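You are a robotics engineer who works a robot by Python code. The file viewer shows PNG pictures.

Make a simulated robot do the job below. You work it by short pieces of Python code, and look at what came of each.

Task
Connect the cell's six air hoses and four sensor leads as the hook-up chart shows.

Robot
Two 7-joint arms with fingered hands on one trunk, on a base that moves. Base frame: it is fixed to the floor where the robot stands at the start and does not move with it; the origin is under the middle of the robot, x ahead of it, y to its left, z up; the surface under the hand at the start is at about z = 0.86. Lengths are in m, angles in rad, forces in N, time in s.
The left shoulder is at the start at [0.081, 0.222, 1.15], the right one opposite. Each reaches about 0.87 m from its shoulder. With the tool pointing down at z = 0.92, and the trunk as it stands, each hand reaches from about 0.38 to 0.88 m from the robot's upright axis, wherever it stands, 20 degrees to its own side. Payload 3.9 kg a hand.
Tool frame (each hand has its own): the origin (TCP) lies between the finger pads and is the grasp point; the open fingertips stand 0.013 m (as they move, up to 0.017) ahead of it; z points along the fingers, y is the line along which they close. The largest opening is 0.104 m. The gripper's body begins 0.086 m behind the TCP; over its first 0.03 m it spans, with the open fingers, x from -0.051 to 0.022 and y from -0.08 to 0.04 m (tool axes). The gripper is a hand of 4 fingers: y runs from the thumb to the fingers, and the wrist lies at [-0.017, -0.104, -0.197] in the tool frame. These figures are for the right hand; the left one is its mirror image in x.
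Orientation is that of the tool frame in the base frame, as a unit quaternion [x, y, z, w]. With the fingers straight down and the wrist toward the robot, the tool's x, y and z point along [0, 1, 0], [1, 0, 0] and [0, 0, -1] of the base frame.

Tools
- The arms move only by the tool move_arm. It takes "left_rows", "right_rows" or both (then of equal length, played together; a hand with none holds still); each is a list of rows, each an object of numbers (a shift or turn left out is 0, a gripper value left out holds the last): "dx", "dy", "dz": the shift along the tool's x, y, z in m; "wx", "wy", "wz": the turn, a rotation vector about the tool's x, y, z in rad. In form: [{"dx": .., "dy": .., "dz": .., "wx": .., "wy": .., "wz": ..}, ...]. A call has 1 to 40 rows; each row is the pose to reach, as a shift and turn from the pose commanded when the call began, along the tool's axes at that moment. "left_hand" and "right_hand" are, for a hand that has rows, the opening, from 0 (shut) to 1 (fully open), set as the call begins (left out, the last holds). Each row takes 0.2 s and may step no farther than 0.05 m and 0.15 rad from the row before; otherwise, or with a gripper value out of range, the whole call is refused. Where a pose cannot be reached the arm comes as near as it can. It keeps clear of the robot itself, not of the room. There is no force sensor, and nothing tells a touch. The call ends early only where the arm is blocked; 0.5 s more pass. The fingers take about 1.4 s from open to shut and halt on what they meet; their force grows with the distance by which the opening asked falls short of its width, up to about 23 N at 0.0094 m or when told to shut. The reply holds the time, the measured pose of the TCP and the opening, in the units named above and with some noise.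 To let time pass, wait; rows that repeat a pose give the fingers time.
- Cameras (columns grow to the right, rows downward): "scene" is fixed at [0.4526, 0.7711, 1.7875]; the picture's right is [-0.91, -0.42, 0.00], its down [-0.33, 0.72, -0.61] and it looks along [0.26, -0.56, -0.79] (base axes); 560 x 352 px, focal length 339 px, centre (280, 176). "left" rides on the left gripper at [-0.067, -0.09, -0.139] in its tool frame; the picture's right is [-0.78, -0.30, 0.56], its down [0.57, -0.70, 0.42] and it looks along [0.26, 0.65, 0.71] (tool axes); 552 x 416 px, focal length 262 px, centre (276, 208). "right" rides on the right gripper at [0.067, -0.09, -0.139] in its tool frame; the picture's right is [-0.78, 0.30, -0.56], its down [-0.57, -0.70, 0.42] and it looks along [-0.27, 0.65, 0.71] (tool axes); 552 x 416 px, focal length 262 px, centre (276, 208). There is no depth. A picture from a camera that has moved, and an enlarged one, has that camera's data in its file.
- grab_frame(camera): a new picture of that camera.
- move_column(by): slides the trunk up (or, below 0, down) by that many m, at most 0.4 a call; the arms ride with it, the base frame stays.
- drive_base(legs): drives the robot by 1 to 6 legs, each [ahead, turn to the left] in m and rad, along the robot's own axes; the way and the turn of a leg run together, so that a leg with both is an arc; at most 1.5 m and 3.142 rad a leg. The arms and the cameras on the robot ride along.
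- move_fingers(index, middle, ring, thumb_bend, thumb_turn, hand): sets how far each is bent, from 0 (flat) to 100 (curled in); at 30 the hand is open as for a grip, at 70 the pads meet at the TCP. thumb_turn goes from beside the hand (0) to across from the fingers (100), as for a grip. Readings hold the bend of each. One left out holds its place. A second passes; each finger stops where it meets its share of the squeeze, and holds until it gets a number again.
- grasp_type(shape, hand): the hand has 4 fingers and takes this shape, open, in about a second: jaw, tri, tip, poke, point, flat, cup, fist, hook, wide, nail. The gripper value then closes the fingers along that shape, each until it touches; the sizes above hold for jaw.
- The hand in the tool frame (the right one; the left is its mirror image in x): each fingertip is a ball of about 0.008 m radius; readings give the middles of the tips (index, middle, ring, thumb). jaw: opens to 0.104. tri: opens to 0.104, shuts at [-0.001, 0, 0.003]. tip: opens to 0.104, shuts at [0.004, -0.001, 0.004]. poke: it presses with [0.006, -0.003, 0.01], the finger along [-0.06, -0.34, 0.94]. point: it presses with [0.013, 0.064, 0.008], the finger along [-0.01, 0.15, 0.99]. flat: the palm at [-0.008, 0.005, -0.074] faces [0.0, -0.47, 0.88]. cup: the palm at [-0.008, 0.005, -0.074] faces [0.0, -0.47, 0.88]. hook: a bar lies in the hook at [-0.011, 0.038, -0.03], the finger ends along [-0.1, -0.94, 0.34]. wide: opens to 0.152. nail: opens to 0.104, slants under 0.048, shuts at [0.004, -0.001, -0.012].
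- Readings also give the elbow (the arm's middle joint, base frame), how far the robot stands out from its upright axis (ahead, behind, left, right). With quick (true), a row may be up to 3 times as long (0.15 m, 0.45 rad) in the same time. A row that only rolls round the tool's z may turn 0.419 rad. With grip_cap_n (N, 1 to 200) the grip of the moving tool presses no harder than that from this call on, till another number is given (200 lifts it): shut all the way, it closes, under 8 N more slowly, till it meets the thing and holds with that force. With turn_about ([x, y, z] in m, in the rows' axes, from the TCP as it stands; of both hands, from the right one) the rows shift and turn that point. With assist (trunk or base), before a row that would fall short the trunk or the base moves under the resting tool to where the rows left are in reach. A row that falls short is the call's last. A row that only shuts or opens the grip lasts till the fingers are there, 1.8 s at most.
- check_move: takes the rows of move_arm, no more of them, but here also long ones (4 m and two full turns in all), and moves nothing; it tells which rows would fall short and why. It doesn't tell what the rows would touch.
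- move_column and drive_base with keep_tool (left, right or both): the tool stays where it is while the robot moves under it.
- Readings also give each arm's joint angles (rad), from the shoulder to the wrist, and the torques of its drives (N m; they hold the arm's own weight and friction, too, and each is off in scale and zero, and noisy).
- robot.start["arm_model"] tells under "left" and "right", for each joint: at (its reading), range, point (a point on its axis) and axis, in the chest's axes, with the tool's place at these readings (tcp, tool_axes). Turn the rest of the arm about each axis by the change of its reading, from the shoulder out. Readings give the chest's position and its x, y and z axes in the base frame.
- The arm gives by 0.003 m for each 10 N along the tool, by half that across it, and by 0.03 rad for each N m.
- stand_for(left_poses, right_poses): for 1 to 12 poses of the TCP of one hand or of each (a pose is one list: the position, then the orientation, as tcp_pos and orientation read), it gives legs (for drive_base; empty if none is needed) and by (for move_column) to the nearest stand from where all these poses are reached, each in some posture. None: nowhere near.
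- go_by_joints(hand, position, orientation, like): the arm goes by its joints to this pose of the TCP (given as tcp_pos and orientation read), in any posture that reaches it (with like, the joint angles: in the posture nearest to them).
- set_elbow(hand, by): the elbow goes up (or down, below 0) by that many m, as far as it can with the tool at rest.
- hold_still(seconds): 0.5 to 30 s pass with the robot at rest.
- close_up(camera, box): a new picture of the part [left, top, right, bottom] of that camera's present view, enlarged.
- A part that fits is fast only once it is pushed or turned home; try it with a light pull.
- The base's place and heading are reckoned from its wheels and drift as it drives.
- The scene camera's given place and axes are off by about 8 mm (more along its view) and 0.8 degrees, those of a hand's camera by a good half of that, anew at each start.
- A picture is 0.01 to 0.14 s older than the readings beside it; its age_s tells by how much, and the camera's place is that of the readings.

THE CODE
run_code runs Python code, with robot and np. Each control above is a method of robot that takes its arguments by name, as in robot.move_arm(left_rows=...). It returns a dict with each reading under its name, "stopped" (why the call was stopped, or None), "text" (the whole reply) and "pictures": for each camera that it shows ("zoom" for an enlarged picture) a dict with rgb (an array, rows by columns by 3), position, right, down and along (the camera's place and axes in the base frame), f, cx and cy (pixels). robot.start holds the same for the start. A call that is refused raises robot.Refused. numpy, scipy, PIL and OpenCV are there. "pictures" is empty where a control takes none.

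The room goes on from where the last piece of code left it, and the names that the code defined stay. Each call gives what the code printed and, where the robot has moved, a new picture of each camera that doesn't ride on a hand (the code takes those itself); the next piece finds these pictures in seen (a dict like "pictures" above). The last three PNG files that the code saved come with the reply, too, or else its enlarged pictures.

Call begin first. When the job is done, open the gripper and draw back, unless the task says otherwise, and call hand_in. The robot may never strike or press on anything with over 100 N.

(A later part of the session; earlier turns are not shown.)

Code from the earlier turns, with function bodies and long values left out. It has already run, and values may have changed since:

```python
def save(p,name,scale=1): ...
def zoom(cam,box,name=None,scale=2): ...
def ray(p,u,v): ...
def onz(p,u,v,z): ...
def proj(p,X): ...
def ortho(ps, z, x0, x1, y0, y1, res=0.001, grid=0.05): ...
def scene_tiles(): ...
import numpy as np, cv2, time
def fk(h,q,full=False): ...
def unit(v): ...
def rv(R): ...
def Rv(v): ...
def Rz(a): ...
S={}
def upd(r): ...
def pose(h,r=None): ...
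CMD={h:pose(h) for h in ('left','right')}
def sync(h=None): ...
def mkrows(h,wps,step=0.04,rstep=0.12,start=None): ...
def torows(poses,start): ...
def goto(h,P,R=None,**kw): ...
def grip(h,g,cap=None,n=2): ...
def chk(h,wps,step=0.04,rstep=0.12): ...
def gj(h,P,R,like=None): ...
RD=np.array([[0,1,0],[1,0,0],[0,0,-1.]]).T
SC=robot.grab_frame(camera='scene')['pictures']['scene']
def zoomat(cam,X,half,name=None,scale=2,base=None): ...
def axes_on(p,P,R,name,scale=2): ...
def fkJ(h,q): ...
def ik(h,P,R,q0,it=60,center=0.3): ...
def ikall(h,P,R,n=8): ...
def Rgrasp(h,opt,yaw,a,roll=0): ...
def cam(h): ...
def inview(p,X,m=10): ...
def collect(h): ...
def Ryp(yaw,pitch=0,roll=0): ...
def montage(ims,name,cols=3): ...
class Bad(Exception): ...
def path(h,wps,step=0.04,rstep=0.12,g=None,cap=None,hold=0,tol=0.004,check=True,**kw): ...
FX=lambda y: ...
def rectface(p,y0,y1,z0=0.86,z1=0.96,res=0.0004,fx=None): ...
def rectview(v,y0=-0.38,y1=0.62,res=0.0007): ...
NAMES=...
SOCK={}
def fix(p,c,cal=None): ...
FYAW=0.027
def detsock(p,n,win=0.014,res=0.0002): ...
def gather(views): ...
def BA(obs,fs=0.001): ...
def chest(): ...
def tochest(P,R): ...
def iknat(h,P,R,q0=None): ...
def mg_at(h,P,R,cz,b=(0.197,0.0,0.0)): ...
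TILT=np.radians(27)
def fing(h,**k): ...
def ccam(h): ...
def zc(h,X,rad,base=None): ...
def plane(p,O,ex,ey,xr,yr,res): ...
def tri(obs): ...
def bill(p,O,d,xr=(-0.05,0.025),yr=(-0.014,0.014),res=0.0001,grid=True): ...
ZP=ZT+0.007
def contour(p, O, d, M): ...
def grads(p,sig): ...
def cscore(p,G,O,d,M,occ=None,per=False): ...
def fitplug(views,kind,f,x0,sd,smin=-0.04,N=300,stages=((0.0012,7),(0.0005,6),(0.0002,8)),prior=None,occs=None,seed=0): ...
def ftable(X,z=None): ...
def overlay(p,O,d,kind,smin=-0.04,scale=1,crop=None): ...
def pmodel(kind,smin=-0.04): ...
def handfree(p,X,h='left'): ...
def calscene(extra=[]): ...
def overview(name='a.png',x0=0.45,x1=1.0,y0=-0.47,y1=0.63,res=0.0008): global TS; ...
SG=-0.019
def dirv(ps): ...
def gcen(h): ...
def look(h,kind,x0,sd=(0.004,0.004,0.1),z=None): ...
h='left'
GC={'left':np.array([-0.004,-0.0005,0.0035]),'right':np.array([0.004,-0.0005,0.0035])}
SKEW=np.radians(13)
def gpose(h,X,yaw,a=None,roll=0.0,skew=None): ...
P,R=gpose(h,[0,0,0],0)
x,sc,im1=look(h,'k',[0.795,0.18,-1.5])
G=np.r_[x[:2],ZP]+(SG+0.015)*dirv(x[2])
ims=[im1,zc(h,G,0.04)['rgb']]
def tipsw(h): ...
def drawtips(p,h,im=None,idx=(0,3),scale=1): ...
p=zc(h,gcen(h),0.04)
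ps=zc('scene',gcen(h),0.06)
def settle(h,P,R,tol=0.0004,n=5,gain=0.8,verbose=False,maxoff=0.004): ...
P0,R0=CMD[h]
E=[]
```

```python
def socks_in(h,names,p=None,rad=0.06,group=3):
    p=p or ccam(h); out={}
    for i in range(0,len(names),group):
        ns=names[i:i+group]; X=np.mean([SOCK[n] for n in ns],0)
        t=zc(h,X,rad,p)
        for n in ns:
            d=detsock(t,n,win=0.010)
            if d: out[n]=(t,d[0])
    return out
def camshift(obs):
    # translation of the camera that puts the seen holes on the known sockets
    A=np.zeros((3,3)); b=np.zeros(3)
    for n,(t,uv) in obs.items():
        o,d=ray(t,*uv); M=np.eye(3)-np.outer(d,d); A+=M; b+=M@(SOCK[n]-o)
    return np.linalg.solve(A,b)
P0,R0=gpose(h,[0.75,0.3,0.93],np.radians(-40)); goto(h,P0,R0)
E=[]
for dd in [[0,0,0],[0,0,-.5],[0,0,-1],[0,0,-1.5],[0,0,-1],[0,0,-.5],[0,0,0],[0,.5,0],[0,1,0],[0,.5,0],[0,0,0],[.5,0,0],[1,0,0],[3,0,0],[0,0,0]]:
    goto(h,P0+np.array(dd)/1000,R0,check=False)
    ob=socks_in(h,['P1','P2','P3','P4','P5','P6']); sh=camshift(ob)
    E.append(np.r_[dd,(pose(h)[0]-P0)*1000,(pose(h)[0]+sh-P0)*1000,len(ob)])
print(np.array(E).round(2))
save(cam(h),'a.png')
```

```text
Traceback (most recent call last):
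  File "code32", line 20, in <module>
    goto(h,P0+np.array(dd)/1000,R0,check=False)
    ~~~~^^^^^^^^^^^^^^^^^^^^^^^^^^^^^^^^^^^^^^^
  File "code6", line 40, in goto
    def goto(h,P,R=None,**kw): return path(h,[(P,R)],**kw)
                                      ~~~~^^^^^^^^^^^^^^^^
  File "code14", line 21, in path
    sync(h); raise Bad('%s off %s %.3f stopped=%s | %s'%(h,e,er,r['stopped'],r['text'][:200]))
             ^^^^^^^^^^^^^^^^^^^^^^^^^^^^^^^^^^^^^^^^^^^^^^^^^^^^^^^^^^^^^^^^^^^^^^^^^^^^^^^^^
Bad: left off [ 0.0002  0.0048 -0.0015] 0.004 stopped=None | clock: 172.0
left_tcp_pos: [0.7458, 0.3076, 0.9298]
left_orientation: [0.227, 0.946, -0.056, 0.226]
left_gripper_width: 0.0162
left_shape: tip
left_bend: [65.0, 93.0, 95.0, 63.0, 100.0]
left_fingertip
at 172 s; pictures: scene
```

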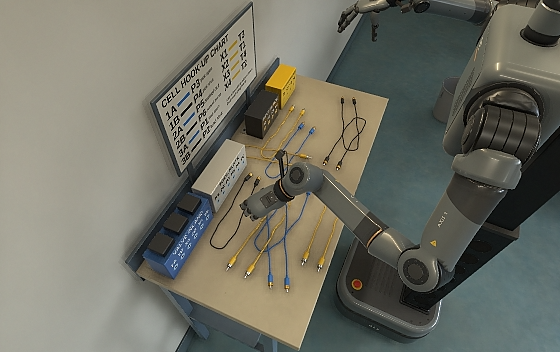

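```python
print(S['text'])
CMD[h]=(P0,R0)
def path(h,wps,step=0.04,rstep=0.12,g=None,cap=None,hold=0,tol=0.009,check=True,**kw):
    ps=mkrows(h,wps,step,rstep); ps+= [ps[-1]]*hold
    while ps:
        n=0
        while n<min(40,len(ps)) and np.linalg.norm(rv(CMD[h][1].T@ps[n][1]))<2.8: n+=1
        ch,ps=ps[:n],ps[n:]
        a={h+'_rows':torows(ch,CMD[h])}
        if check:
            c=robot.check_move(**a)['text']
            if 'every row' not in c: raise Bad('unreach: '+c[:300])
        if g is not None: a[h+'_hand']=g
        if cap is not None: a['grip_cap_n']=cap
        a.update(kw)
        r=upd(robot.move_arm(**a)); g=None
        CMD[h]=ch[-1]
        P,R=pose(h); e=P-CMD[h][0]; er=np.linalg.norm(rv(R.T@CMD[h][1]))
        if r['stopped'] or np.linalg.norm(e)>tol or er>0.06 or 'short' in r['text']:
            sync(h); raise Bad('%s off %s %.3f stopped=%s | %s'%(h,e,er,r['stopped'],[l for l in r['text'].split('\n') if not l.startswith(('left_','right_','chest','clock'))]))
    return True
E=[]
for dd in [[0,0,0],[0,0,-.5],[0,0,-1],[0,0,-1.5],[0,0,-1],[0,0,-.5],[0,0,0],[0,.5,0],[0,1,0],[0,.5,0],[0,0,0],[.5,0,0],[1,0,0],[3,0,0],[0,0,0]]:
    goto(h,P0+np.array(dd)/1000,R0,check=False)
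    ob=socks_in(h,['P1','P2','P3','P4','P5','P6']); sh=camshift(ob)
    E.append(np.r_[dd,(pose(h)[0]-P0)*1000,(pose(h)[0]+sh-P0)*1000,len(ob)])
print(np.array(E).round(2))
save(cam(h),'a.png')
```

```text
clock: 172.0
left_tcp_pos: [0.7458, 0.3076, 0.9298]
left_orientation: [0.227, 0.946, -0.056, 0.226]
left_gripper_width: 0.0162
left_shape: tip
left_bend: [65.0, 93.0, 95.0, 63.0, 100.0]
left_fingertips: [[-0.0082, 0.0144, 0.0045], [0.0101, -0.0025, -0.0457], [0.0306, -0.0073, -0.054], [0.0001, -0.0175, 0.0027]]
left_joint angles: [-0.042, 0.641, -0.492, 1.826, -0.209, -1.166, 2.0]
left_joint torques: [7.87, 4.91, 4.78, 5.83, -1.43, 0.19, 0.05]
left_elbow: [0.2806, 0.3843, 1.1178]
right_tcp_pos: [0.6598, -0.3301, 1.1698]
right_orientation: [0.641, 0.763, 0.064, 0.056]
right_gripper_width: 0.1034
right_shape: jaw
right_bend: [30.0, 30.0, 30.0, 30.0, 98.0]
right_fingertips: [[0.0117, 0.0597, 0.0025], [-0.0109, 0.0604, 0.0038], [-0.0347, 0.0596, 0.0003], [-0.0001, -0.0603, 0.0008]]
right_joint angles: [-0.384, 1.124, 0.309, 2.487, 0.904, -1.087, 0.476]
right_joint torques: [5.52, 7.85, 8.29, 3.08, -1.04, 0.62, -0.07]
right_elbow: [0.2095, -0.4846, 1.2482]
left joints allow a turn about the tool's z of: [6.283, -2.793]
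trunk travel left (down, up): [-0.812, 0.128]
robot x, y, heading: [0.194, 0.001, -0.007]
stands out: [0.575, 0.235, 0.464, 0.565]
chest position: [0.1966, 0.0008, 1.3594]
chest axes: [[1.0, -0.0056, 0.0], [0.0056, 1.0, -0.0004], [0.0, 0.0004, 1.0]]
[[ 0.    0.    0.   -0.24  3.32 -2.9   0.63  3.79 -3.56  5.  ]
 [ 0.    0.   -0.5  -0.04  3.42 -1.    0.38  3.65 -1.24  5.  ]
 [ 0.    0.   -1.   -0.14  3.32 -1.1   0.32  3.56 -1.35  5.  ]
 [ 0.    0.   -1.5  -0.84  2.12 -1.4   0.35  1.74 -1.41  5.  ]
 [ 0.    0.   -1.   -0.74  2.12 -1.4   0.4   1.77 -1.37  5.  ]
 [ 0.    0.   -0.5  -0.34  0.62 -0.7  -0.45  0.76 -1.22  5.  ]
 [ 0.    0.    0.   -0.14  0.72 -0.8  -0.03  0.88 -1.14  5.  ]
 [ 0.    0.5   0.   -0.24  0.72 -0.7  -0.21  0.84 -1.04  5.  ]
 [ 0.    1.    0.   -1.04  2.32 -0.8   0.78  2.54 -1.23  5.  ]
 [ 0.    0.5   0.   -0.54  0.92  0.7   0.01  1.29  0.1   5.  ]
 [ 0.    0.    0.   -0.74  2.32 -0.3  -0.1   2.66 -0.91  5.  ]
 [ 0.5   0.    0.   -0.74  2.42 -0.1  -0.15  2.71 -0.58  5.  ]
 [ 1.    0.    0.   -0.34 -0.28 -1.4   0.69 -0.4  -1.05  5.  ]
 [ 3.    0.    0.    3.96  0.02 -0.    4.06  0.14  0.84  5.  ]
 [ 0.    0.    0.   -0.04  0.02 -1.2   0.79  0.97 -2.46  5.  ]]
at 178 s; pictures: scene, a.png
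```

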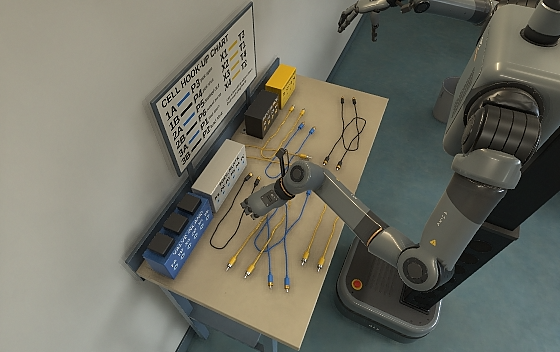

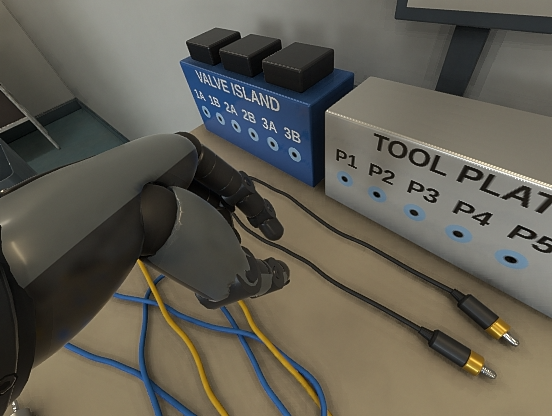

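```python
E=[]
for dd in [[0,0,2],[0,0,-2],[0,2,0],[0,-2,0],[2,0,0],[-2,0,0],[5,0,0],[10,0,0],[15,0,0],[20,0,0]]:
    goto(h,P0+np.array(dd)/1000,R0,check=False); e1=(pose(h)[0]-CMD[h][0])*1000; t1=S['clock']
    goto(h,P0+np.array(dd)/1000,R0,check=False,hold=5); e2=(pose(h)[0]-CMD[h][0])*1000
    upd(robot.hold_still(seconds=1.5)); e3=(pose(h)[0]-CMD[h][0])*1000
    print(dd,e1.round(1),e2.round(1),e3.round(1),t1,S['left_joint angles'],S['chest position'])
```

```text
[0, 0, 2] [-0.  -0.7 -1.4] [-0.  -0.6 -1.4] [-0.  -0.6 -1.4] 179.0 [-0.035, 0.646, -0.504, 1.834, -0.208, -1.18, 2.011] [0.1962, 0.0005, 1.3595]
[0, 0, -2] [ 0.1  1.2 -0.3] [ 0.1  1.1 -0.2] [ 0.1  1.1 -0.2] 182.3 [-0.037, 0.642, -0.506, 1.822, -0.213, -1.169, 2.014] [0.1962, 0.0005, 1.3595]
[0, 2, 0] [ 1.1 -0.6 -0.3] [ 1.3 -0.6 -0.2] [ 1.2 -0.6 -0.2] 185.7 [-0.038, 0.646, -0.501, 1.827, -0.208, -1.171, 2.009] [0.1962, 0.0005, 1.3595]
[0, -2, 0] [-0.4  0.4 -0.6] [-0.4  0.5 -0.8] [-0.4  0.5 -0.8] 189.2 [-0.035, 0.639, -0.506, 1.827, -0.213, -1.176, 2.011] [0.1962, 0.0005, 1.3595]
[2, 0, 0] [-0.7 -0.3  0.4] [-0.8 -0.2  0.3] [-0.8 -0.3  0.3] 192.4 [-0.033, 0.641, -0.503, 1.822, -0.209, -1.173, 2.009] [0.1962, 0.0005, 1.3595]
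[-2, 0, 0] [-0.9  1.8  0.3] [-0.9  1.8  0.2] [-0.8  1.7  0.2] 195.8 [-0.044, 0.644, -0.499, 1.836, -0.211, -1.175, 2.009] [0.1962, 0.0005, 1.3595]
[5, 0, 0] [-0.3  0.5 -0.2] [-0.3  0.4 -0.1] [-0.3  0.4 -0.1] 199.2 [-0.024, 0.637, -0.499, 1.815, -0.204, -1.173, 2.002] [0.1958, -0.0003, 1.3598]
[10, 0, 0] [-0.   1.1 -0.3] [-0.   1.2 -0. ] [-0.   1.2 -0.1] 202.7 [-0.007, 0.63, -0.499, 1.799, -0.199, -1.173, 1.997] [0.1958, -0.0003, 1.3598]
[15, 0, 0] [1.3 0.8 1.5] [0.8 0.9 1.4] [0.8 0.9 1.4] 206.0 [0.009, 0.627, -0.499, 1.78, -0.192, -1.169, 1.991] [0.1958, -0.0003, 1.3598]
[20, 0, 0] [ 0.4  2.1 -1.5] [ 0.2  2.1 -1.1] [ 0.2  2.1 -1.1] 209.4 [0.023, 0.621, -0.499, 1.763, -0.19, -1.164, 1.99] [0.1958, -0.0003, 1.3598]
at 212 s; pictures: scene
```

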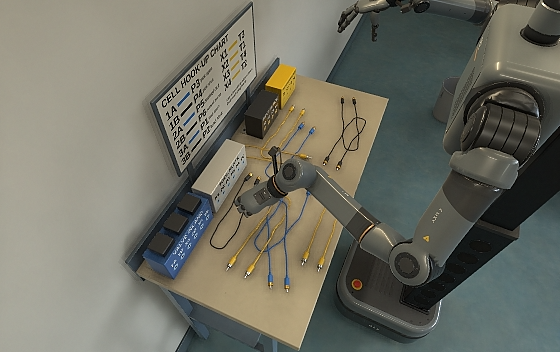

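```python
def land(h,P,R,tol=(0.001,0.001,0.0007),n=8,W=np.eye(3),verbose=False):
    # repeat the small move until the measured place is within tol
    P=np.asarray(P,float); tol=np.array(tol)
    for i in range(n):
        e=W.T@(pose(h)[0]-P)
        if verbose: print('   land',e*1000)
        if (np.abs(e)<tol).all(): break
        goto(h,P+[0,0,0.0015],R,check=False); goto(h,P,R,check=False)
    return W.T@(pose(h)[0]-P)
grip(h,0.24,n=3)
x0=np.array([0.795,0.18,-1.42])
goto(h,*gpose(h,np.r_[x0[:2],ZP+0.04]-0.035*dirv(x0[2]),x0[2]))
x,sc,im1=look(h,'k',x0); print(x,sc)
G=np.r_[x[:2],ZP]+(SG+0.015)*dirv(x[2])
rl=np.radians(-4.5)
goto(h,*gpose(h,G+[0,0,0.02],x[2],roll=rl))
for dz in [0.003,0.0012,-0.0005]:
    goto(h,*gpose(h,G+[0,0,dz],x[2],roll=rl),step=0.008); print(dz,(gcen(h)-G)*1000,(tipsw(h)[:,2]-ZP)*1000,S['left_bend'],S['left_joint torques'])
ims=[im1,drawtips(zc(h,G,0.04),h)]
for cap in [5,200]:
    grip(h,0.0,cap=cap,n=4); print(cap,S['left_fingertips'],S['left_bend'],S['left_gripper_width'],(tipsw(h)[:,2]-ZP)*1000)
    ims.append(drawtips(zc(h,G,0.04),h))
goto(h,*gpose(h,G+[0,0,0.03],x[2],roll=rl),step=0.008); print(S['left_fingertips'],S['left_bend'],S['left_gripper_width'])
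ims.append(drawtips(zc(h,gcen(h),0.04),h))
montage(ims,'a.png',3)
```

```text
[ 0.7942  0.1802 -1.4666] 0.5667109252047046
0.003 [-0.5372 -0.9665  3.2548] [ 3.1466 41.2995 40.1135  2.9704] [61.0, 93.0, 95.0, 60.0, 100.0] [10.45, 6.48, 6.07, 4.85, -1.16, 0.72, -0.01]
0.0012 [1.0704 0.3348 2.5561] [ 2.4404 40.5935 39.4051  2.2792] [61.0, 93.0, 95.0, 60.0, 100.0] [11.85, 5.45, 5.4, 4.79, -1.03, 0.67, -0.06]
-0.0005 [0.7659 0.736  0.548 ] [ 0.467  38.6333 37.4649  0.2363] [61.0, 93.0, 95.0, 60.0, 100.0] [10.03, 5.13, 5.24, 4.02, -0.78, 0.51, -0.12]
5 [[-0.0065, 0.009, 0.0045], [0.0116, -0.0031, -0.0538], [0.0301, -0.007, -0.0624], [-0.0004, -0.015, 0.0026]] [69.0, 98.0, 100.0, 65.0, 100.0] 0.0075 [ 2.0478 47.2363 47.121   2.8641]
200 [[-0.0069, 0.007, 0.0043], [0.0107, -0.0022, -0.0566], [0.0294, -0.0042, -0.0639], [0.0034, -0.012, 0.002]] [70.0, 100.0, 100.0, 66.0, 100.0] 0.0046 [ 3.5513 51.0717 49.5628  2.5124]
[[-0.0066, 0.0082, 0.0045], [0.0107, -0.0022, -0.0566], [0.0306, -0.0039, -0.0651], [-0.0011, -0.0148, 0.0036]] [69.0, 100.0, 100.0, 66.0, 100.0] 0.0051
at 222 s; pictures: scene, a.png
```

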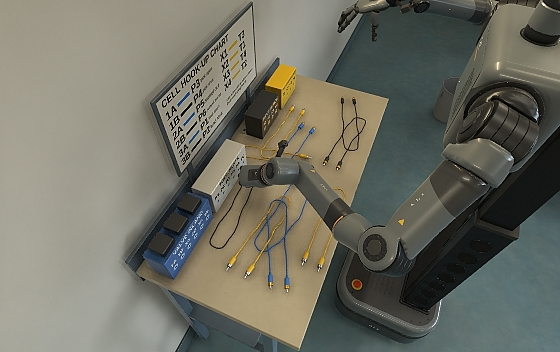

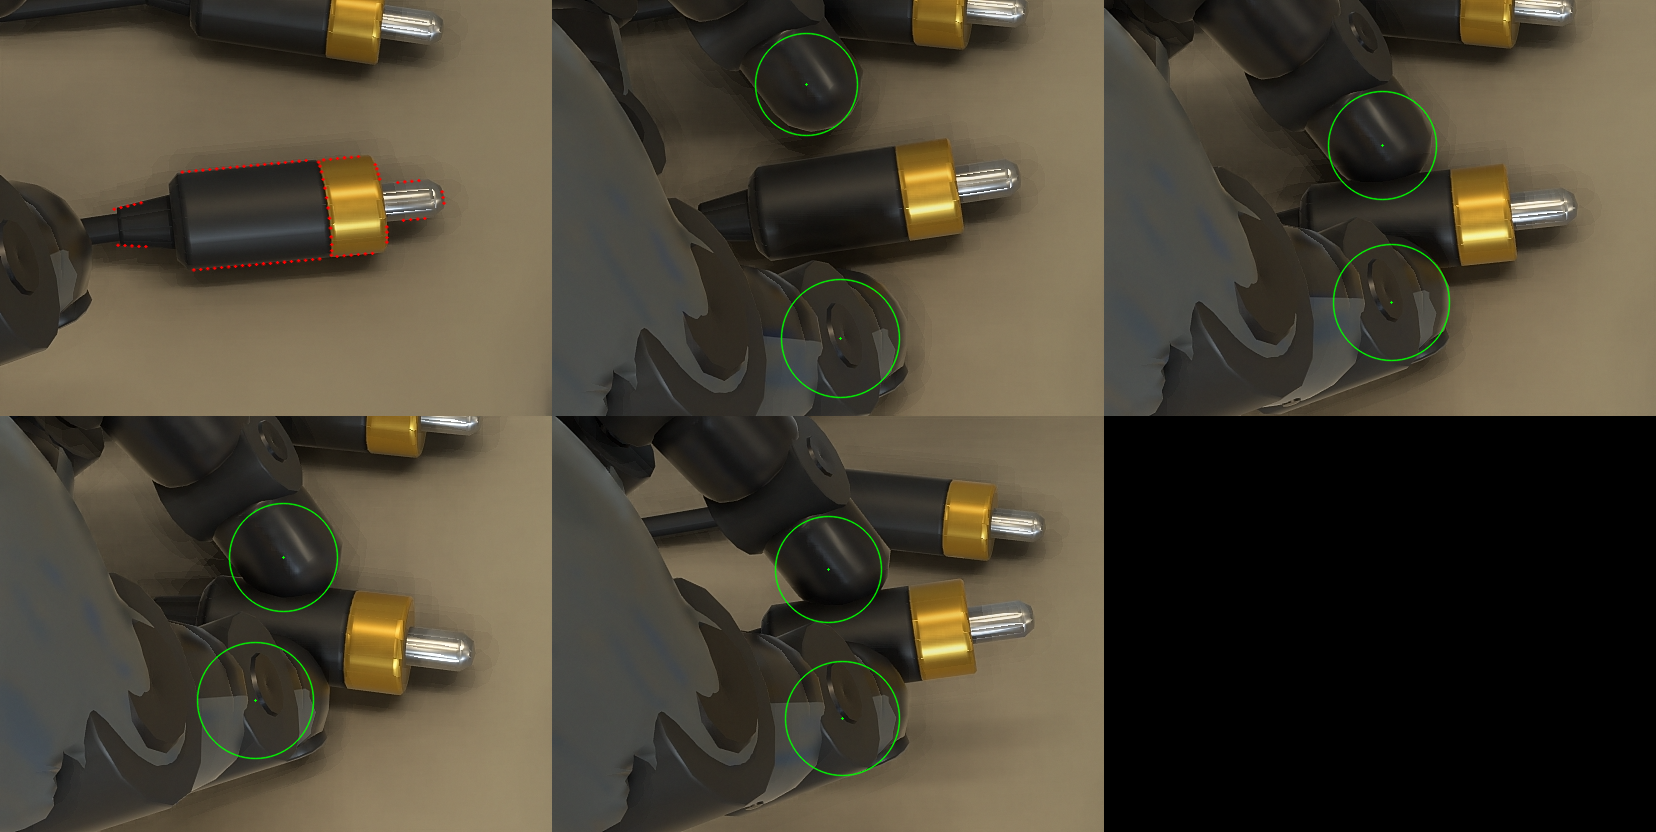

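```python
AX=dirv(FYAW); EY=np.array([-AX[1],AX[0],0]); EZ=np.array([0,0,1.]); WF=np.stack([AX,EY,EZ],1)
def ffree(X):
    d=np.c_[np.cos(X[:,3])*np.cos(X[:,4]),np.sin(X[:,3])*np.cos(X[:,4]),np.sin(X[:,4])]
    return X[:,:3]+0.008*d,d     # parameters: centre of the collar/body ring, yaw, pitch
G1=SOCK['2B']-0.08*AX
path(h,[gpose(h,G+[-0.01,0.02,0.08],x[2],roll=rl),gpose(h,G1+[-0.02,-0.05,0.06],np.radians(-30),roll=rl),gpose(h,G1,FYAW,roll=rl)],step=0.025)
print(S['left_fingertips'],S['left_gripper_width'],S['left_joint angles'])
X=gcen(h)+0.012*AX
pv=[zc(h,X,0.04),zc('scene',X,0.03)]
x5,sc=fitplug(pv,'k',ffree,np.r_[X,FYAW,0],[0.003,0.003,0.003,0.12,0.15],smin=-0.018,N=500)
O,d=ffree(x5[None]); O=O[0]; d=d[0]; print(x5,sc,(O-gcen(h))@WF*1000,(tipsw(h)[[0,3]]-O)@WF*1000)
montage([drawtips(p,h,overlay(p,O,d,'k',-0.018)) for p in pv]+[ccam(h)['rgb']],'a.png',3)
```

```text
[[-0.0066, 0.0082, 0.0045], [0.0107, -0.0022, -0.0566], [0.0306, -0.0039, -0.0651], [-0.002, -0.0128, 0.0038]] 0.0051 [0.194, 0.639, -0.433, 1.435, -0.038, -1.429, 2.436]
[ 0.7855  0.4492  0.8985 -0.0204  0.0312] 0.40748475031917164 [19.8499 -2.5402 -5.5563] [[-19.1019  11.6343   5.1231]
 [-18.6936  -9.8698   5.3661]]
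at 227 s; pictures: scene, a.png
```

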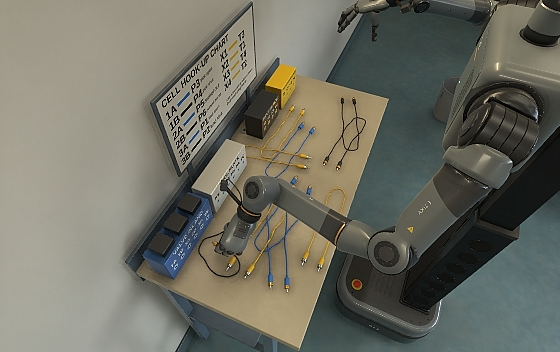

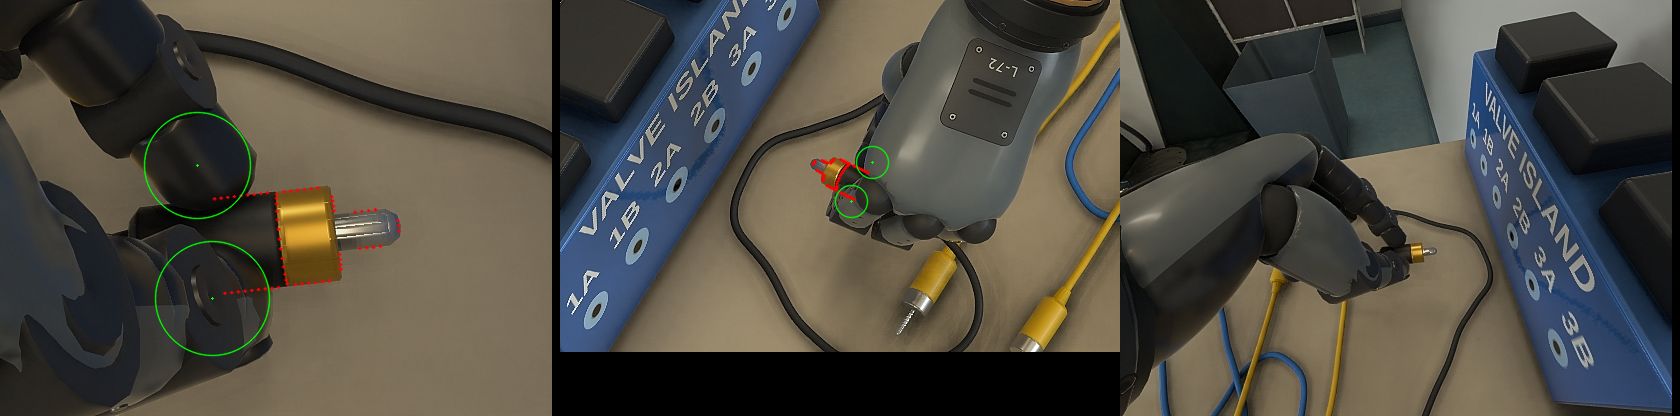

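```python
HOLD={}
def sethold(h,O,d):
    P,R=pose(h); HOLD[h]=(R.T@(O-P),R.T@d)
def plugnow(h):
    P,R=pose(h); return P+R@HOLD[h][0],R@HOLD[h][1]
def rotto(a,b):
    c=np.cross(a,b); s=np.linalg.norm(c)
    return np.eye(3) if s<1e-9 else Rv(c/s*np.arctan2(s,a@b))
def ppose(h,O,d=None,R=None):
    R=CMD[h][1] if R is None else R
    if d is not None: R=rotto(R@HOLD[h][1],d)@R
    return np.asarray(O)-R@HOLD[h][0],R
def nbrs(n,k=1):
    L=[v for v in NAMES.values() if n in v][0]; i=L.index(n); return L[max(0,i-k):i+k+1]
def shiftcam(p,obs):
    # turn the camera slightly so the seen holes fall on the known sockets
    if not obs: return p,None
    w=[]
    for n,(t,uv) in obs.items():
        o,d=ray(t,*uv); w.append(np.cross(d,unit(SOCK[n]-o)))
    w=np.median(w,0); R=Rv(w); q=dict(p)
    for k in ('right','down','along'): q[k]=R@p[k]
    return q,w
def measure(h,kind,n,smin=-0.018,sd=(0.002,0.002,0.002,0.06,0.08),extra=[]):
    O,d=plugnow(h); X=O-0.004*d
    ps=zc('scene',0.5*(X+SOCK[n]),0.03); ob={}
    for m in nbrs(n,2):
        r=detsock(ps,m,win=0.004)
        if r: ob[m]=(ps,r[0])
    ps,w=shiftcam(ps,ob)
    pv=[zc(h,X,0.04),ps]+extra
    x0=np.r_[O-0.008*d,np.arctan2(d[1],d[0]),np.arcsin(d[2])]
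    x5,sc=fitplug(pv,kind,ffree,x0,sd,smin=smin,N=400)
    O,d=ffree(x5[None]); O=O[0]; d=d[0]
    old=HOLD[h]; sethold(h,O,d)
    tip=O+pmodel(kind)['Lp']*d
    print('tip-sock',((tip-SOCK[n])@WF*1000).round(2),'dir deg',np.degrees(d@WF)[1:].round(1),'sc %.2f'%sc,'nsock',len(ob),'hold shift',((HOLD[h][0]-old[0])@pose(h)[1].T@WF*1000).round(1))
    ims=[]
    for p in pv:
        s=1 if p is not ps else 3
        im=overlay(p,O,d,kind,smin,scale=s)
        u,v=proj(p,SOCK[n])*s; cv2.drawMarker(im,(int(u),int(v)),(0,255,0),cv2.MARKER_CROSS,10,1)
        if s>1:
            u,v=proj(p,O)*s; u=int(np.clip(u-276,0,im.shape[1]-552)); v=int(np.clip(v-208,0,im.shape[0]-416)); im=im[v:v+416,u:u+552]
        ims.append(im)
    return (tip-SOCK[n])@WF,ims
sethold(h,O,d)
n='2B'; Lp=0.009
goto(h,*ppose(h,SOCK[n]-(Lp+0.025)*AX,AX),step=0.02)
e,ims1=measure(h,'k',n)
ob=socks_in(h,['1B','2A','2B','3A','3B'],group=3); print(ob.keys(),camshift(ob)*1000)
goto(h,*ppose(h,SOCK[n]-(Lp+0.004)*AX,AX),step=0.01)
e,ims2=measure(h,'k',n)
montage(ims1+[ccam(h)['rgb']]+ims2,'a.png',3)
```

```text
tip-sock [-26.27  -0.72   3.67] dir deg [-0.3 -1.2] sc 0.38 nsock 5 hold shift [-0.6 -0.3  0.8]
dict_keys(['1B', '2A', '2B', '3A', '3B']) [1.67   0.3176 0.2296]
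tip-sock [-1.9   0.64  0.49] dir deg [-0.7  1.3] sc 0.40 nsock 4 hold shift [ 0.6 -0.1 -0.2]
at 229 s; pictures: scene, a.png
```

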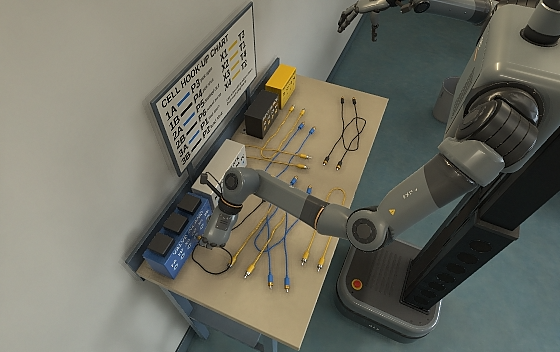

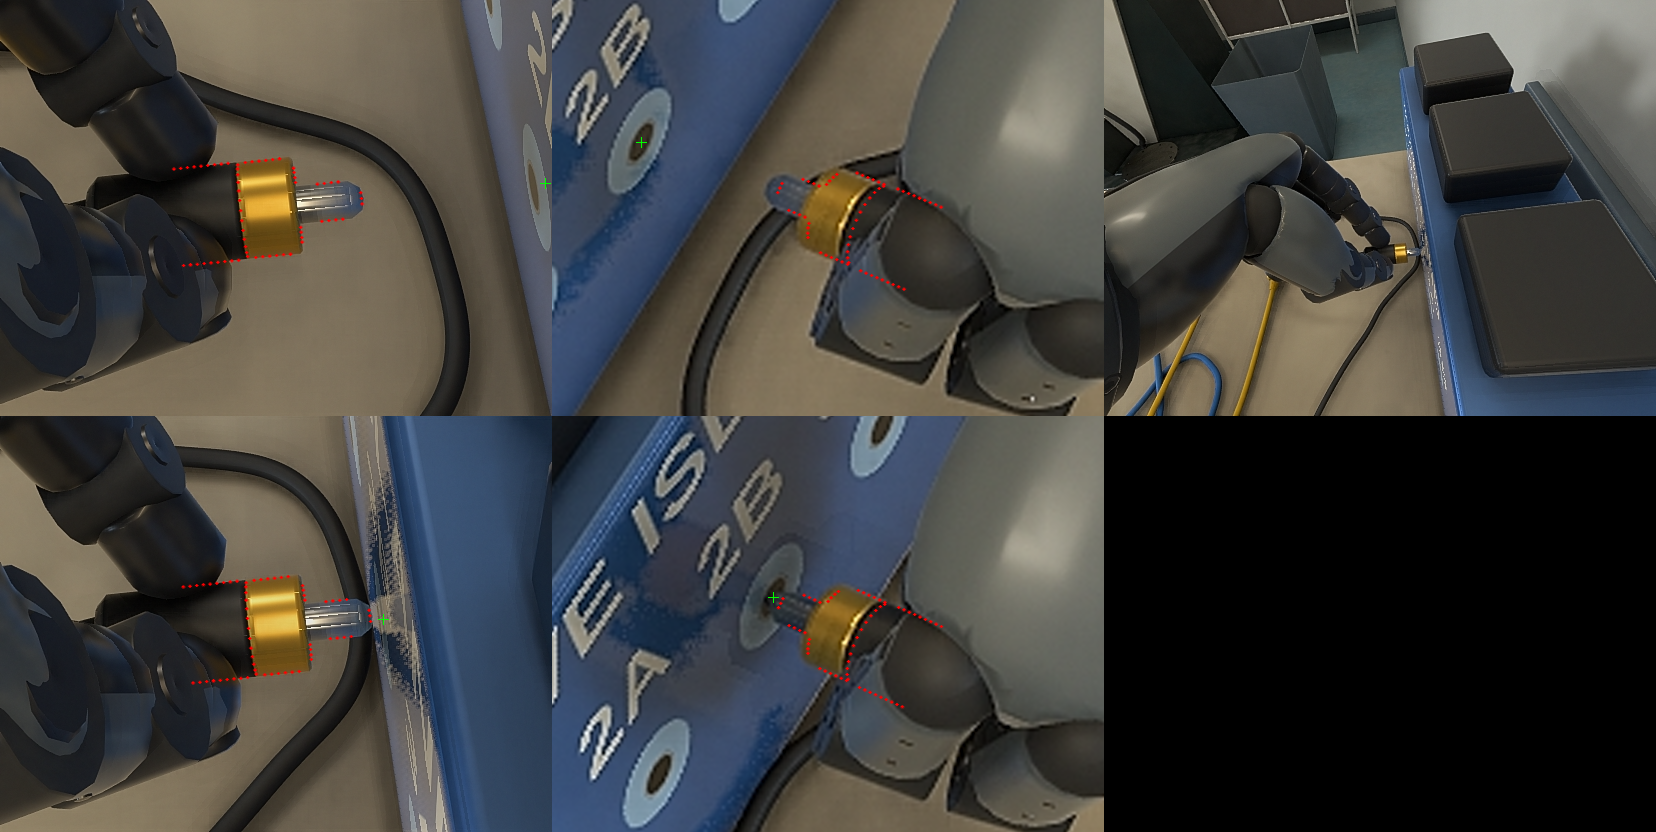

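```python
ims=[]
for k in range(3):
    goto(h,CMD[h][0]+0.003*AX,CMD[h][1],check=False)
    print('err',((pose(h)[0]-CMD[h][0])@WF*1000).round(1),S['left_fingertips'][0],S['left_fingertips'][3],S['left_joint torques'])
    e,i2=measure(h,'k',n); ims+=i2
montage(ims[0::2]+ims[1::2],'a.png',3)
```

```text
err [ 0.3 -0.4  1. ] [-0.0067, 0.0017, 0.0019] [-0.001, -0.0078, 0.0015] [13.52, 8.04, 4.44, 4.92, -1.46, -0.12, 0.01]
tip-sock [-5.86 -4.37 -4.46] dir deg [-12.9  -4.3] sc 0.24 nsock 4 hold shift [-5.5 -1.7 -4.6]
err [ 0.4 -0.3  1.3] [-0.0054, -0.0068, 0.0001] [0.0052, 0.0028, -0.0016] [13.46, 7.68, 4.32, 4.91, -1.48, -0.07, 0.03]
tip-sock [-3.54 -5.01 -5.97] dir deg [-16.1 -19.8] sc 0.22 nsock 4 hold shift [-0.1 -0.3  0.6]
err [ 1.8 -0.4  1.2] [-0.0059, -0.0046, 0.0009] [0.0056, 0.0017, -0.0003] [14.21, 7.57, 3.97, 4.38, -1.45, -0.01, 0.01]
tip-sock [-0.5  -4.6  -6.52] dir deg [-16.2 -21.4] sc 0.24 nsock 4 hold shift [-1.3  0.5 -0.2]
at 232 s; pictures: scene, a.png
```

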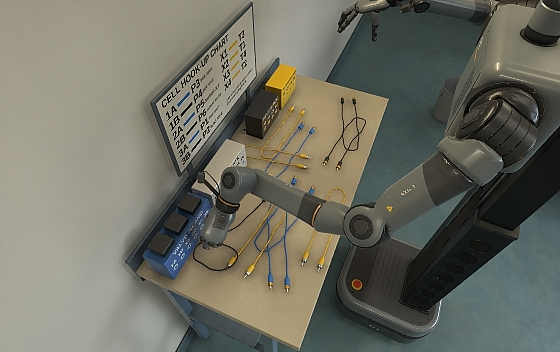

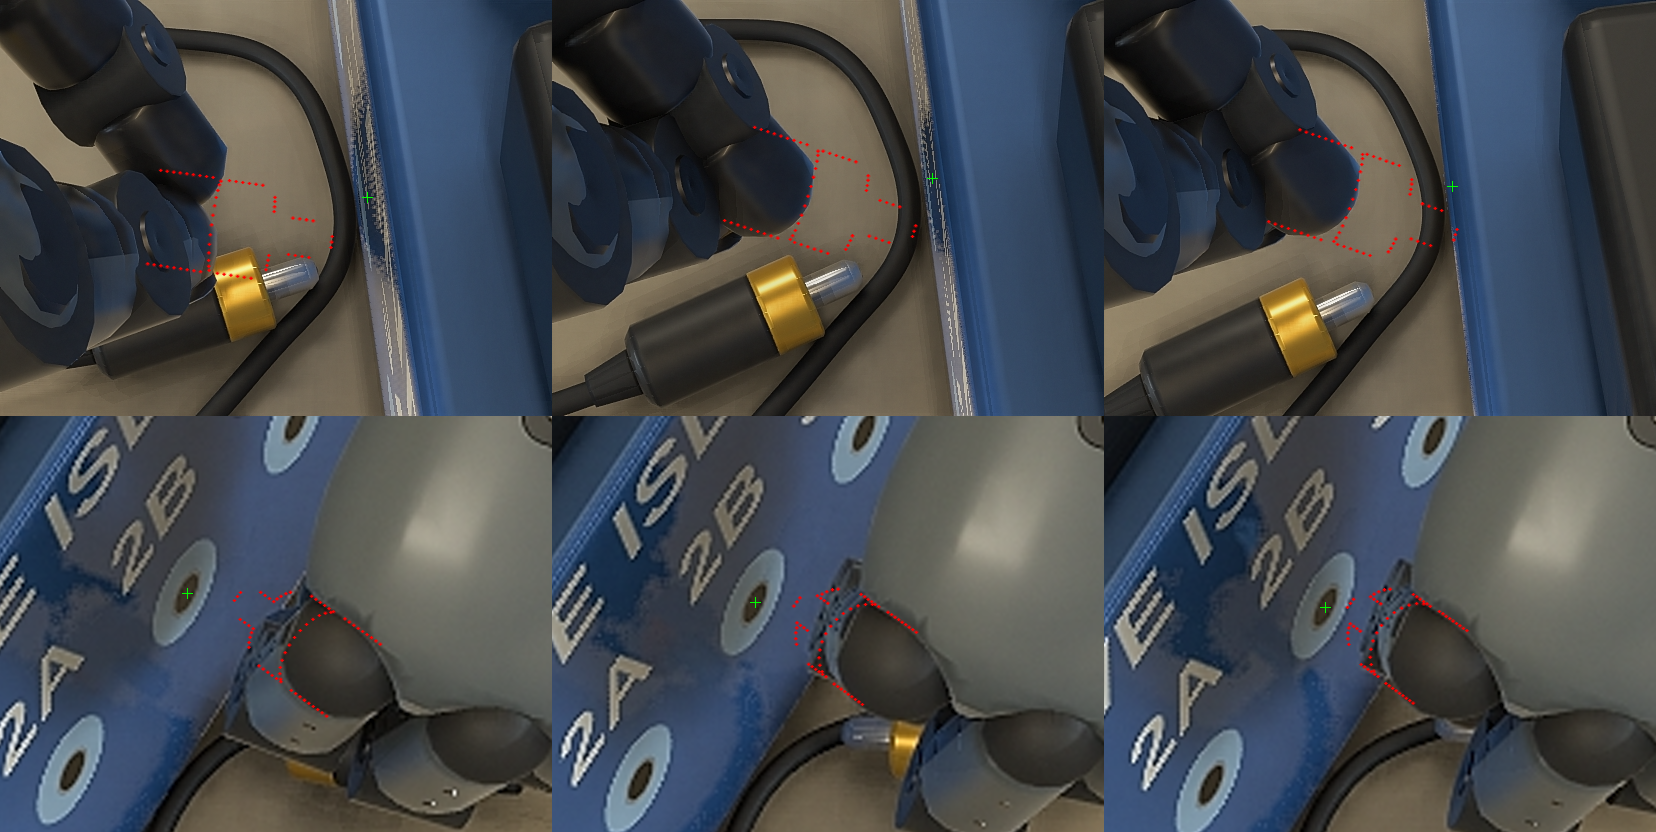

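```python
P,R=CMD[h]
goto(h,P+[-0.06,0,0.06],R,g=0.2)
SCp=fix(SC,'scene')
Pv=np.array([0.66,0.5,1.15])
xd=unit(SCp['position']-Pv); yd=unit(np.array([1,0,0])-xd*xd[0]); Rs=np.stack([xd,yd,np.cross(xd,yd)],1)
path(h,[(np.array([0.7,0.45,1.08]),RD),(Pv,Rs)])
ims=[]
for sh,g in [('nail',0.24),('nail',0.11),('tip',0.11),('tri',0.11)]:
    upd(robot.grasp_type(shape=sh,hand=h)); grip(h,g,n=6); print(sh,g,S['left_fingertips'],S['left_gripper_width'])
    P,R=pose(h); p=zc('scene',P-0.025*R[:,2],0.07)
    O=P+R@[-0.004,0,0]
    im=plane(p,O,R[:,1],-R[:,2],(-0.07,0.07),(-0.025,0.08),0.0002)
    for s in np.arange(-0.07,0.07,0.01): cv2.line(im,(int(round((s+0.07)/0.0002)),0),(int(round((s+0.07)/0.0002)),600),(255,0,0) if abs(s)<1e-6 else (200,200,200),1)
    for s in np.arange(-0.02,0.08,0.01): cv2.line(im,(0,int(round((0.08-s)/0.0002))),(800,int(round((0.08-s)/0.0002))),(255,0,0) if abs(s)<1e-6 else (200,200,200),1)
    for X in tipsw(h)[[0,3]]:
        o=p['position']; Q=o+(X-o)*((O-o)@R[:,0])/((X-o)@R[:,0]); 
        cv2.circle(im,(int(((Q-O)@R[:,1]+0.07)/0.0002),int((0.08+(Q-O)@R[:,2])/0.0002)),40,(0,255,0),1)
    ims.append(im)
montage(ims,'a.png',2)
```

```text
nail 0.24 [[-0.0088, 0.0203, -0.0118], [0.011, -0.0045, -0.0447], [0.0299, -0.0071, -0.0541], [-0.0009, -0.0203, -0.0131]] 0.0246
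nail 0.11 [[-0.0069, 0.0118, -0.0127], [0.011, -0.0045, -0.0447], [0.0299, -0.0071, -0.0541], [0.0008, -0.0142, -0.0134]] 0.0109
tip 0.11 [[-0.0083, 0.013, 0.0037], [0.0112, -0.0034, -0.0465], [0.0299, -0.0071, -0.0541], [0.0, -0.0156, 0.0033]] 0.0096
tri 0.11 [[-0.0082, 0.0139, 0.0045], [0.0111, 0.0137, 0.0044], [0.0299, -0.0071, -0.0541], [-0.0005, -0.0134, 0.0024]] 0.0113
at 257 s; pictures: scene, a.png
```

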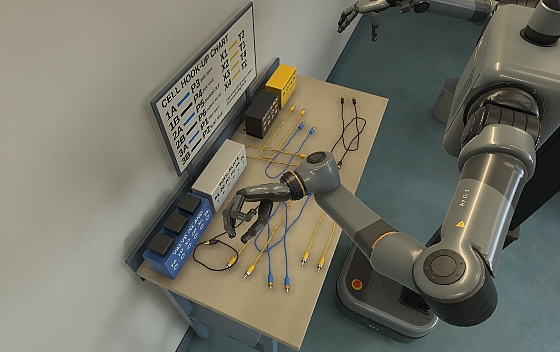

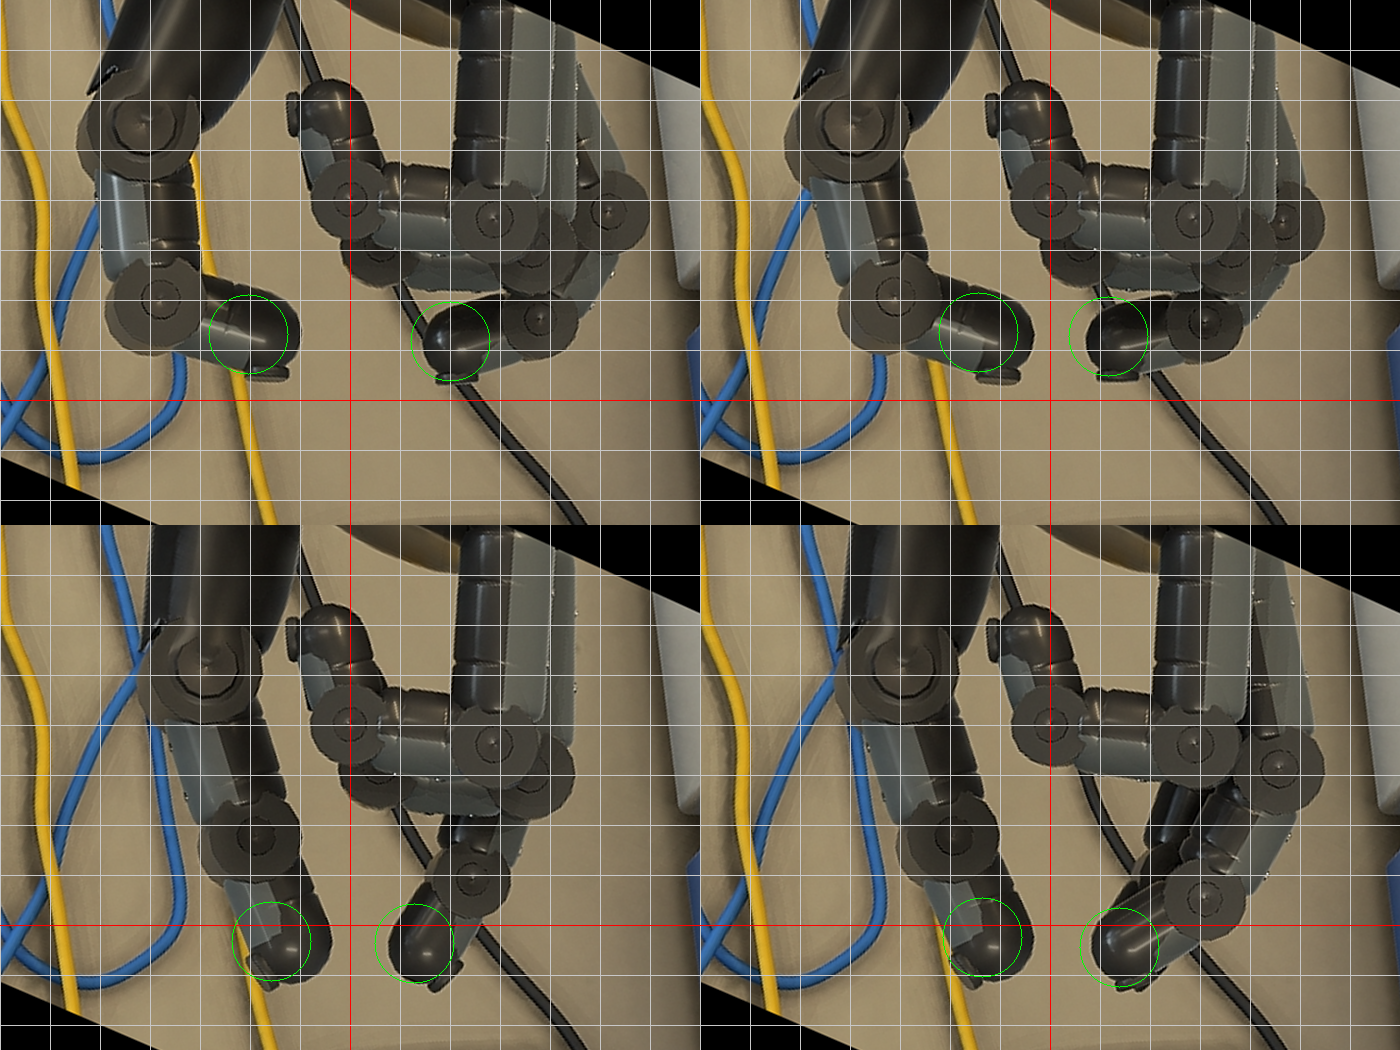

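```python
ZT=0.8612; ZP=ZT+0.0068
GCs={'tip':np.array([-0.004,-0.0005,0.0035]),'nail':np.array([-0.0038,-0.0005,-0.013]),'tri':np.array([0.001,0.0,0.0035])}
def shape(h,sh,g=None):
    upd(robot.grasp_type(shape=sh,hand=h)); GC[h]=GCs[sh]*[1 if h=='left' else -1,1,1]
    if g is not None: grip(h,g,cap=200,n=5)
path(h,[(np.array([0.7,0.4,1.08]),RD)])
shape(h,'nail',0.26)
x0=np.array([0.624,0.140,-1.385]); kw=dict(a=np.radians(8),skew=np.radians(7),roll=np.radians(0))
goto(h,*gpose(h,np.r_[x0[:2],ZP+0.04]-0.035*dirv(x0[2]),x0[2],**kw))
x,sc,im1=look(h,'b',x0); print(x,sc)
G=np.r_[x[:2],ZP]+(SG+0.015)*dirv(x[2])
goto(h,*gpose(h,G+[0,0,0.02],x[2],**kw))
for dz in [0.006,0.004,0.002]:
    goto(h,*gpose(h,G+[0,0,dz],x[2],**kw),step=0.008); print(dz,(gcen(h)-G)*1000,(tipsw(h)[:,2]-ZP)*1000,S['left_bend'],S['left_joint torques'])
ims=[im1,drawtips(zc(h,G,0.04),h)]
def tipd(h):
    f=np.array(S[h+'_fingertips']); return round(np.linalg.norm(f[0]-f[3])*1000,1)
grip(h,0.0,cap=5,n=4); print(S['left_fingertips'],tipd(h),(tipsw(h)[:,2]-ZP)*1000)
ims.append(drawtips(zc(h,G,0.04),h))
goto(h,*gpose(h,G+[0,0,0.026],x[2],**kw),step=0.008); print(S['left_fingertips'],tipd(h))
ims.append(drawtips(zc(h,gcen(h),0.04),h))
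upd(robot.hold_still(seconds=5)); print(S['left_fingertips'],tipd(h))
ims.append(drawtips(zc(h,gcen(h),0.04),h))
ims.append(zc('scene',gcen(h),0.05)['rgb'])
montage(ims,'a.png',3)
```

```text
[ 0.6152  0.1393 -1.5623] 0.5836723670771375
0.006 [-1.6485  1.1717  3.8922] [ 2.8904 34.1979 40.0825  4.0534] [71.0, 93.0, 95.0, 50.0, 100.0] [4.48, 3.11, 2.83, 6.63, -1.31, 0.43, 0.04]
0.004 [-0.3485 -0.4283  3.1922] [ 2.1904 33.4979 39.3825  3.3534] [71.0, 93.0, 95.0, 50.0, 100.0] [5.2, 3.21, 3.42, 6.11, -1.28, 0.42, 0.05]
0.002 [-1.6485  0.1717  0.9922] [-0.0096 31.2979 37.1825  1.1534] [71.0, 93.0, 95.0, 50.0, 100.0] [5.25, 3.37, 3.05, 6.61, -1.14, 0.37, 0.02]
[[-0.0077, 0.0092, -0.0122], [0.0112, -0.003, -0.053], [0.0301, -0.0073, -0.0616], [-0.0006, -0.0167, -0.0138]] 26.9 [ 0.7345 38.6104 44.5873  1.3368]
[[-0.0077, 0.0092, -0.0122], [0.0104, -0.0031, -0.0551], [0.0302, -0.0067, -0.0618], [-0.0003, -0.0164, -0.0129]] 26.7
[[-0.0077, 0.0092, -0.0122], [0.0104, -0.0031, -0.0551], [0.0302, -0.0067, -0.0618], [-0.0013, -0.016, -0.0132]] 26.0
at 276 s; pictures: scene, a.png
```

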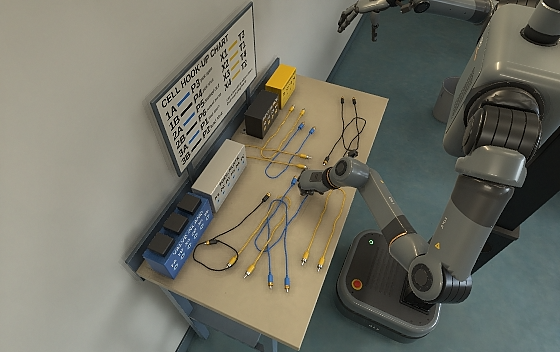

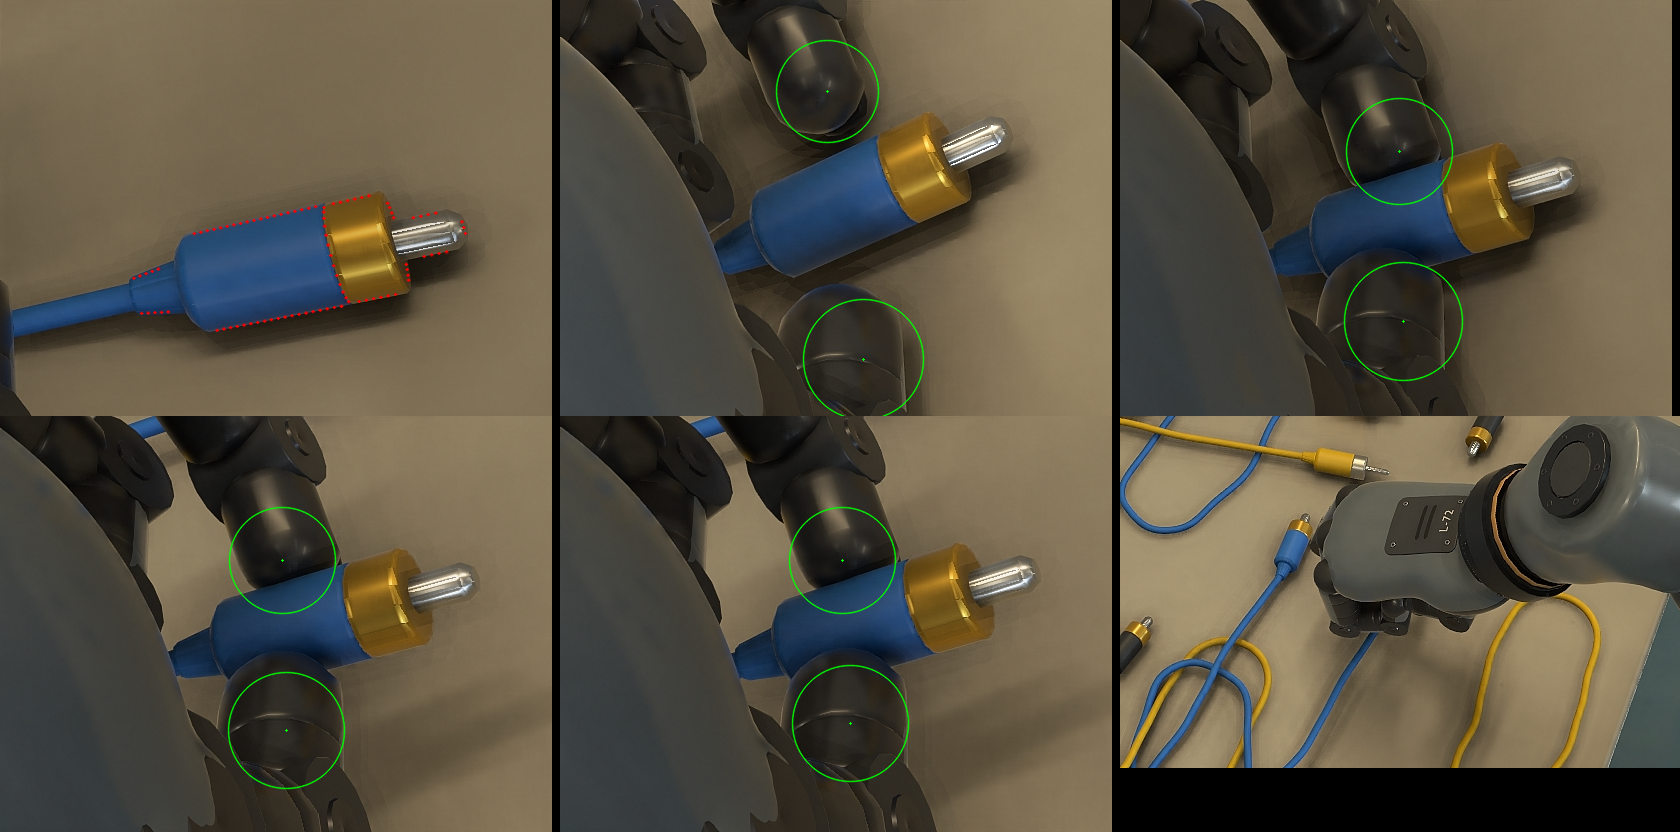

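```python
def inhand(h,kind,init=None,smin=-0.03,sd=(0.002,0.002,0.003,0.1,0.12)):
    P,R=pose(h)
    O,d=init if init is not None else plugnow(h)
    p=zc(h,O-0.008*d,0.035)
    x0=np.r_[O-0.008*d,np.arctan2(d[1],d[0]),np.arcsin(d[2])]
    x5,sc=fitplug([p],kind,ffree,x0,sd,smin=smin,N=400)
    O,d=ffree(x5[None]); O=O[0]; d=d[0]; sethold(h,O,d)
    t=tipsw(h)[[0,3]].mean(0); 
    print('inhand sc %.2f'%sc,'O_tool',(HOLD[h][0]*1000).round(1),'d_tool',HOLD[h][1].round(3),'yaw,pitch',np.degrees(x5[3:]).round(1),'grip s %.1f'%((t-O)@d*1000),'tips above axis %.1f'%(((t-O)-((t-O)@d)*d)[2]*1000),'tipd',tipd(h))
    return overlay(p,O,d,kind,smin),sc
ims=[inhand(h,'b',(gcen(h)+0.019*dirv(x[2]),dirv(x[2])))[0]]
for cap in [10,16,200]:
    grip(h,0.0,cap=cap,n=4); upd(robot.hold_still(seconds=4)); print(cap,S['left_fingertips'][0],S['left_fingertips'][3])
    ims.append(inhand(h,'b')[0])
montage(ims,'a.png',2)
```

```text
inhand sc 0.47 O_tool [-23.8  -5.5  -7.5] d_tool [-0.959 -0.265  0.101] yaw,pitch [-97.9   1.6] grip s -19.6 tips above axis 3.1 tipd 26.0
10 [-0.0072, 0.0082, -0.0107] [-0.0008, -0.015, -0.0127]
inhand sc 0.45 O_tool [-23.6  -5.9  -7.2] d_tool [-0.951 -0.299  0.08 ] yaw,pitch [-99.9   2.8] grip s -19.7 tips above axis 2.8 tipd 24.1
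16 [-0.0086, 0.0083, -0.0118] [-0.0005, -0.0155, -0.0129]
inhand sc 0.43 O_tool [-22.7  -7.2  -7.2] d_tool [-0.93  -0.36   0.072] yaw,pitch [-103.7    3.1] grip s -18.5 tips above axis 3.7 tipd 25.2
200 [-0.0078, 0.0066, -0.0123] [-0.0005, -0.0155, -0.0129]
inhand sc 0.42 O_tool [-22.9  -7.3  -7.3] d_tool [-0.933 -0.352  0.078] yaw,pitch [-103.1    2.7] grip s -18.9 tips above axis 3.6 tipd 23.3
at 291 s; pictures: scene, a.png
```

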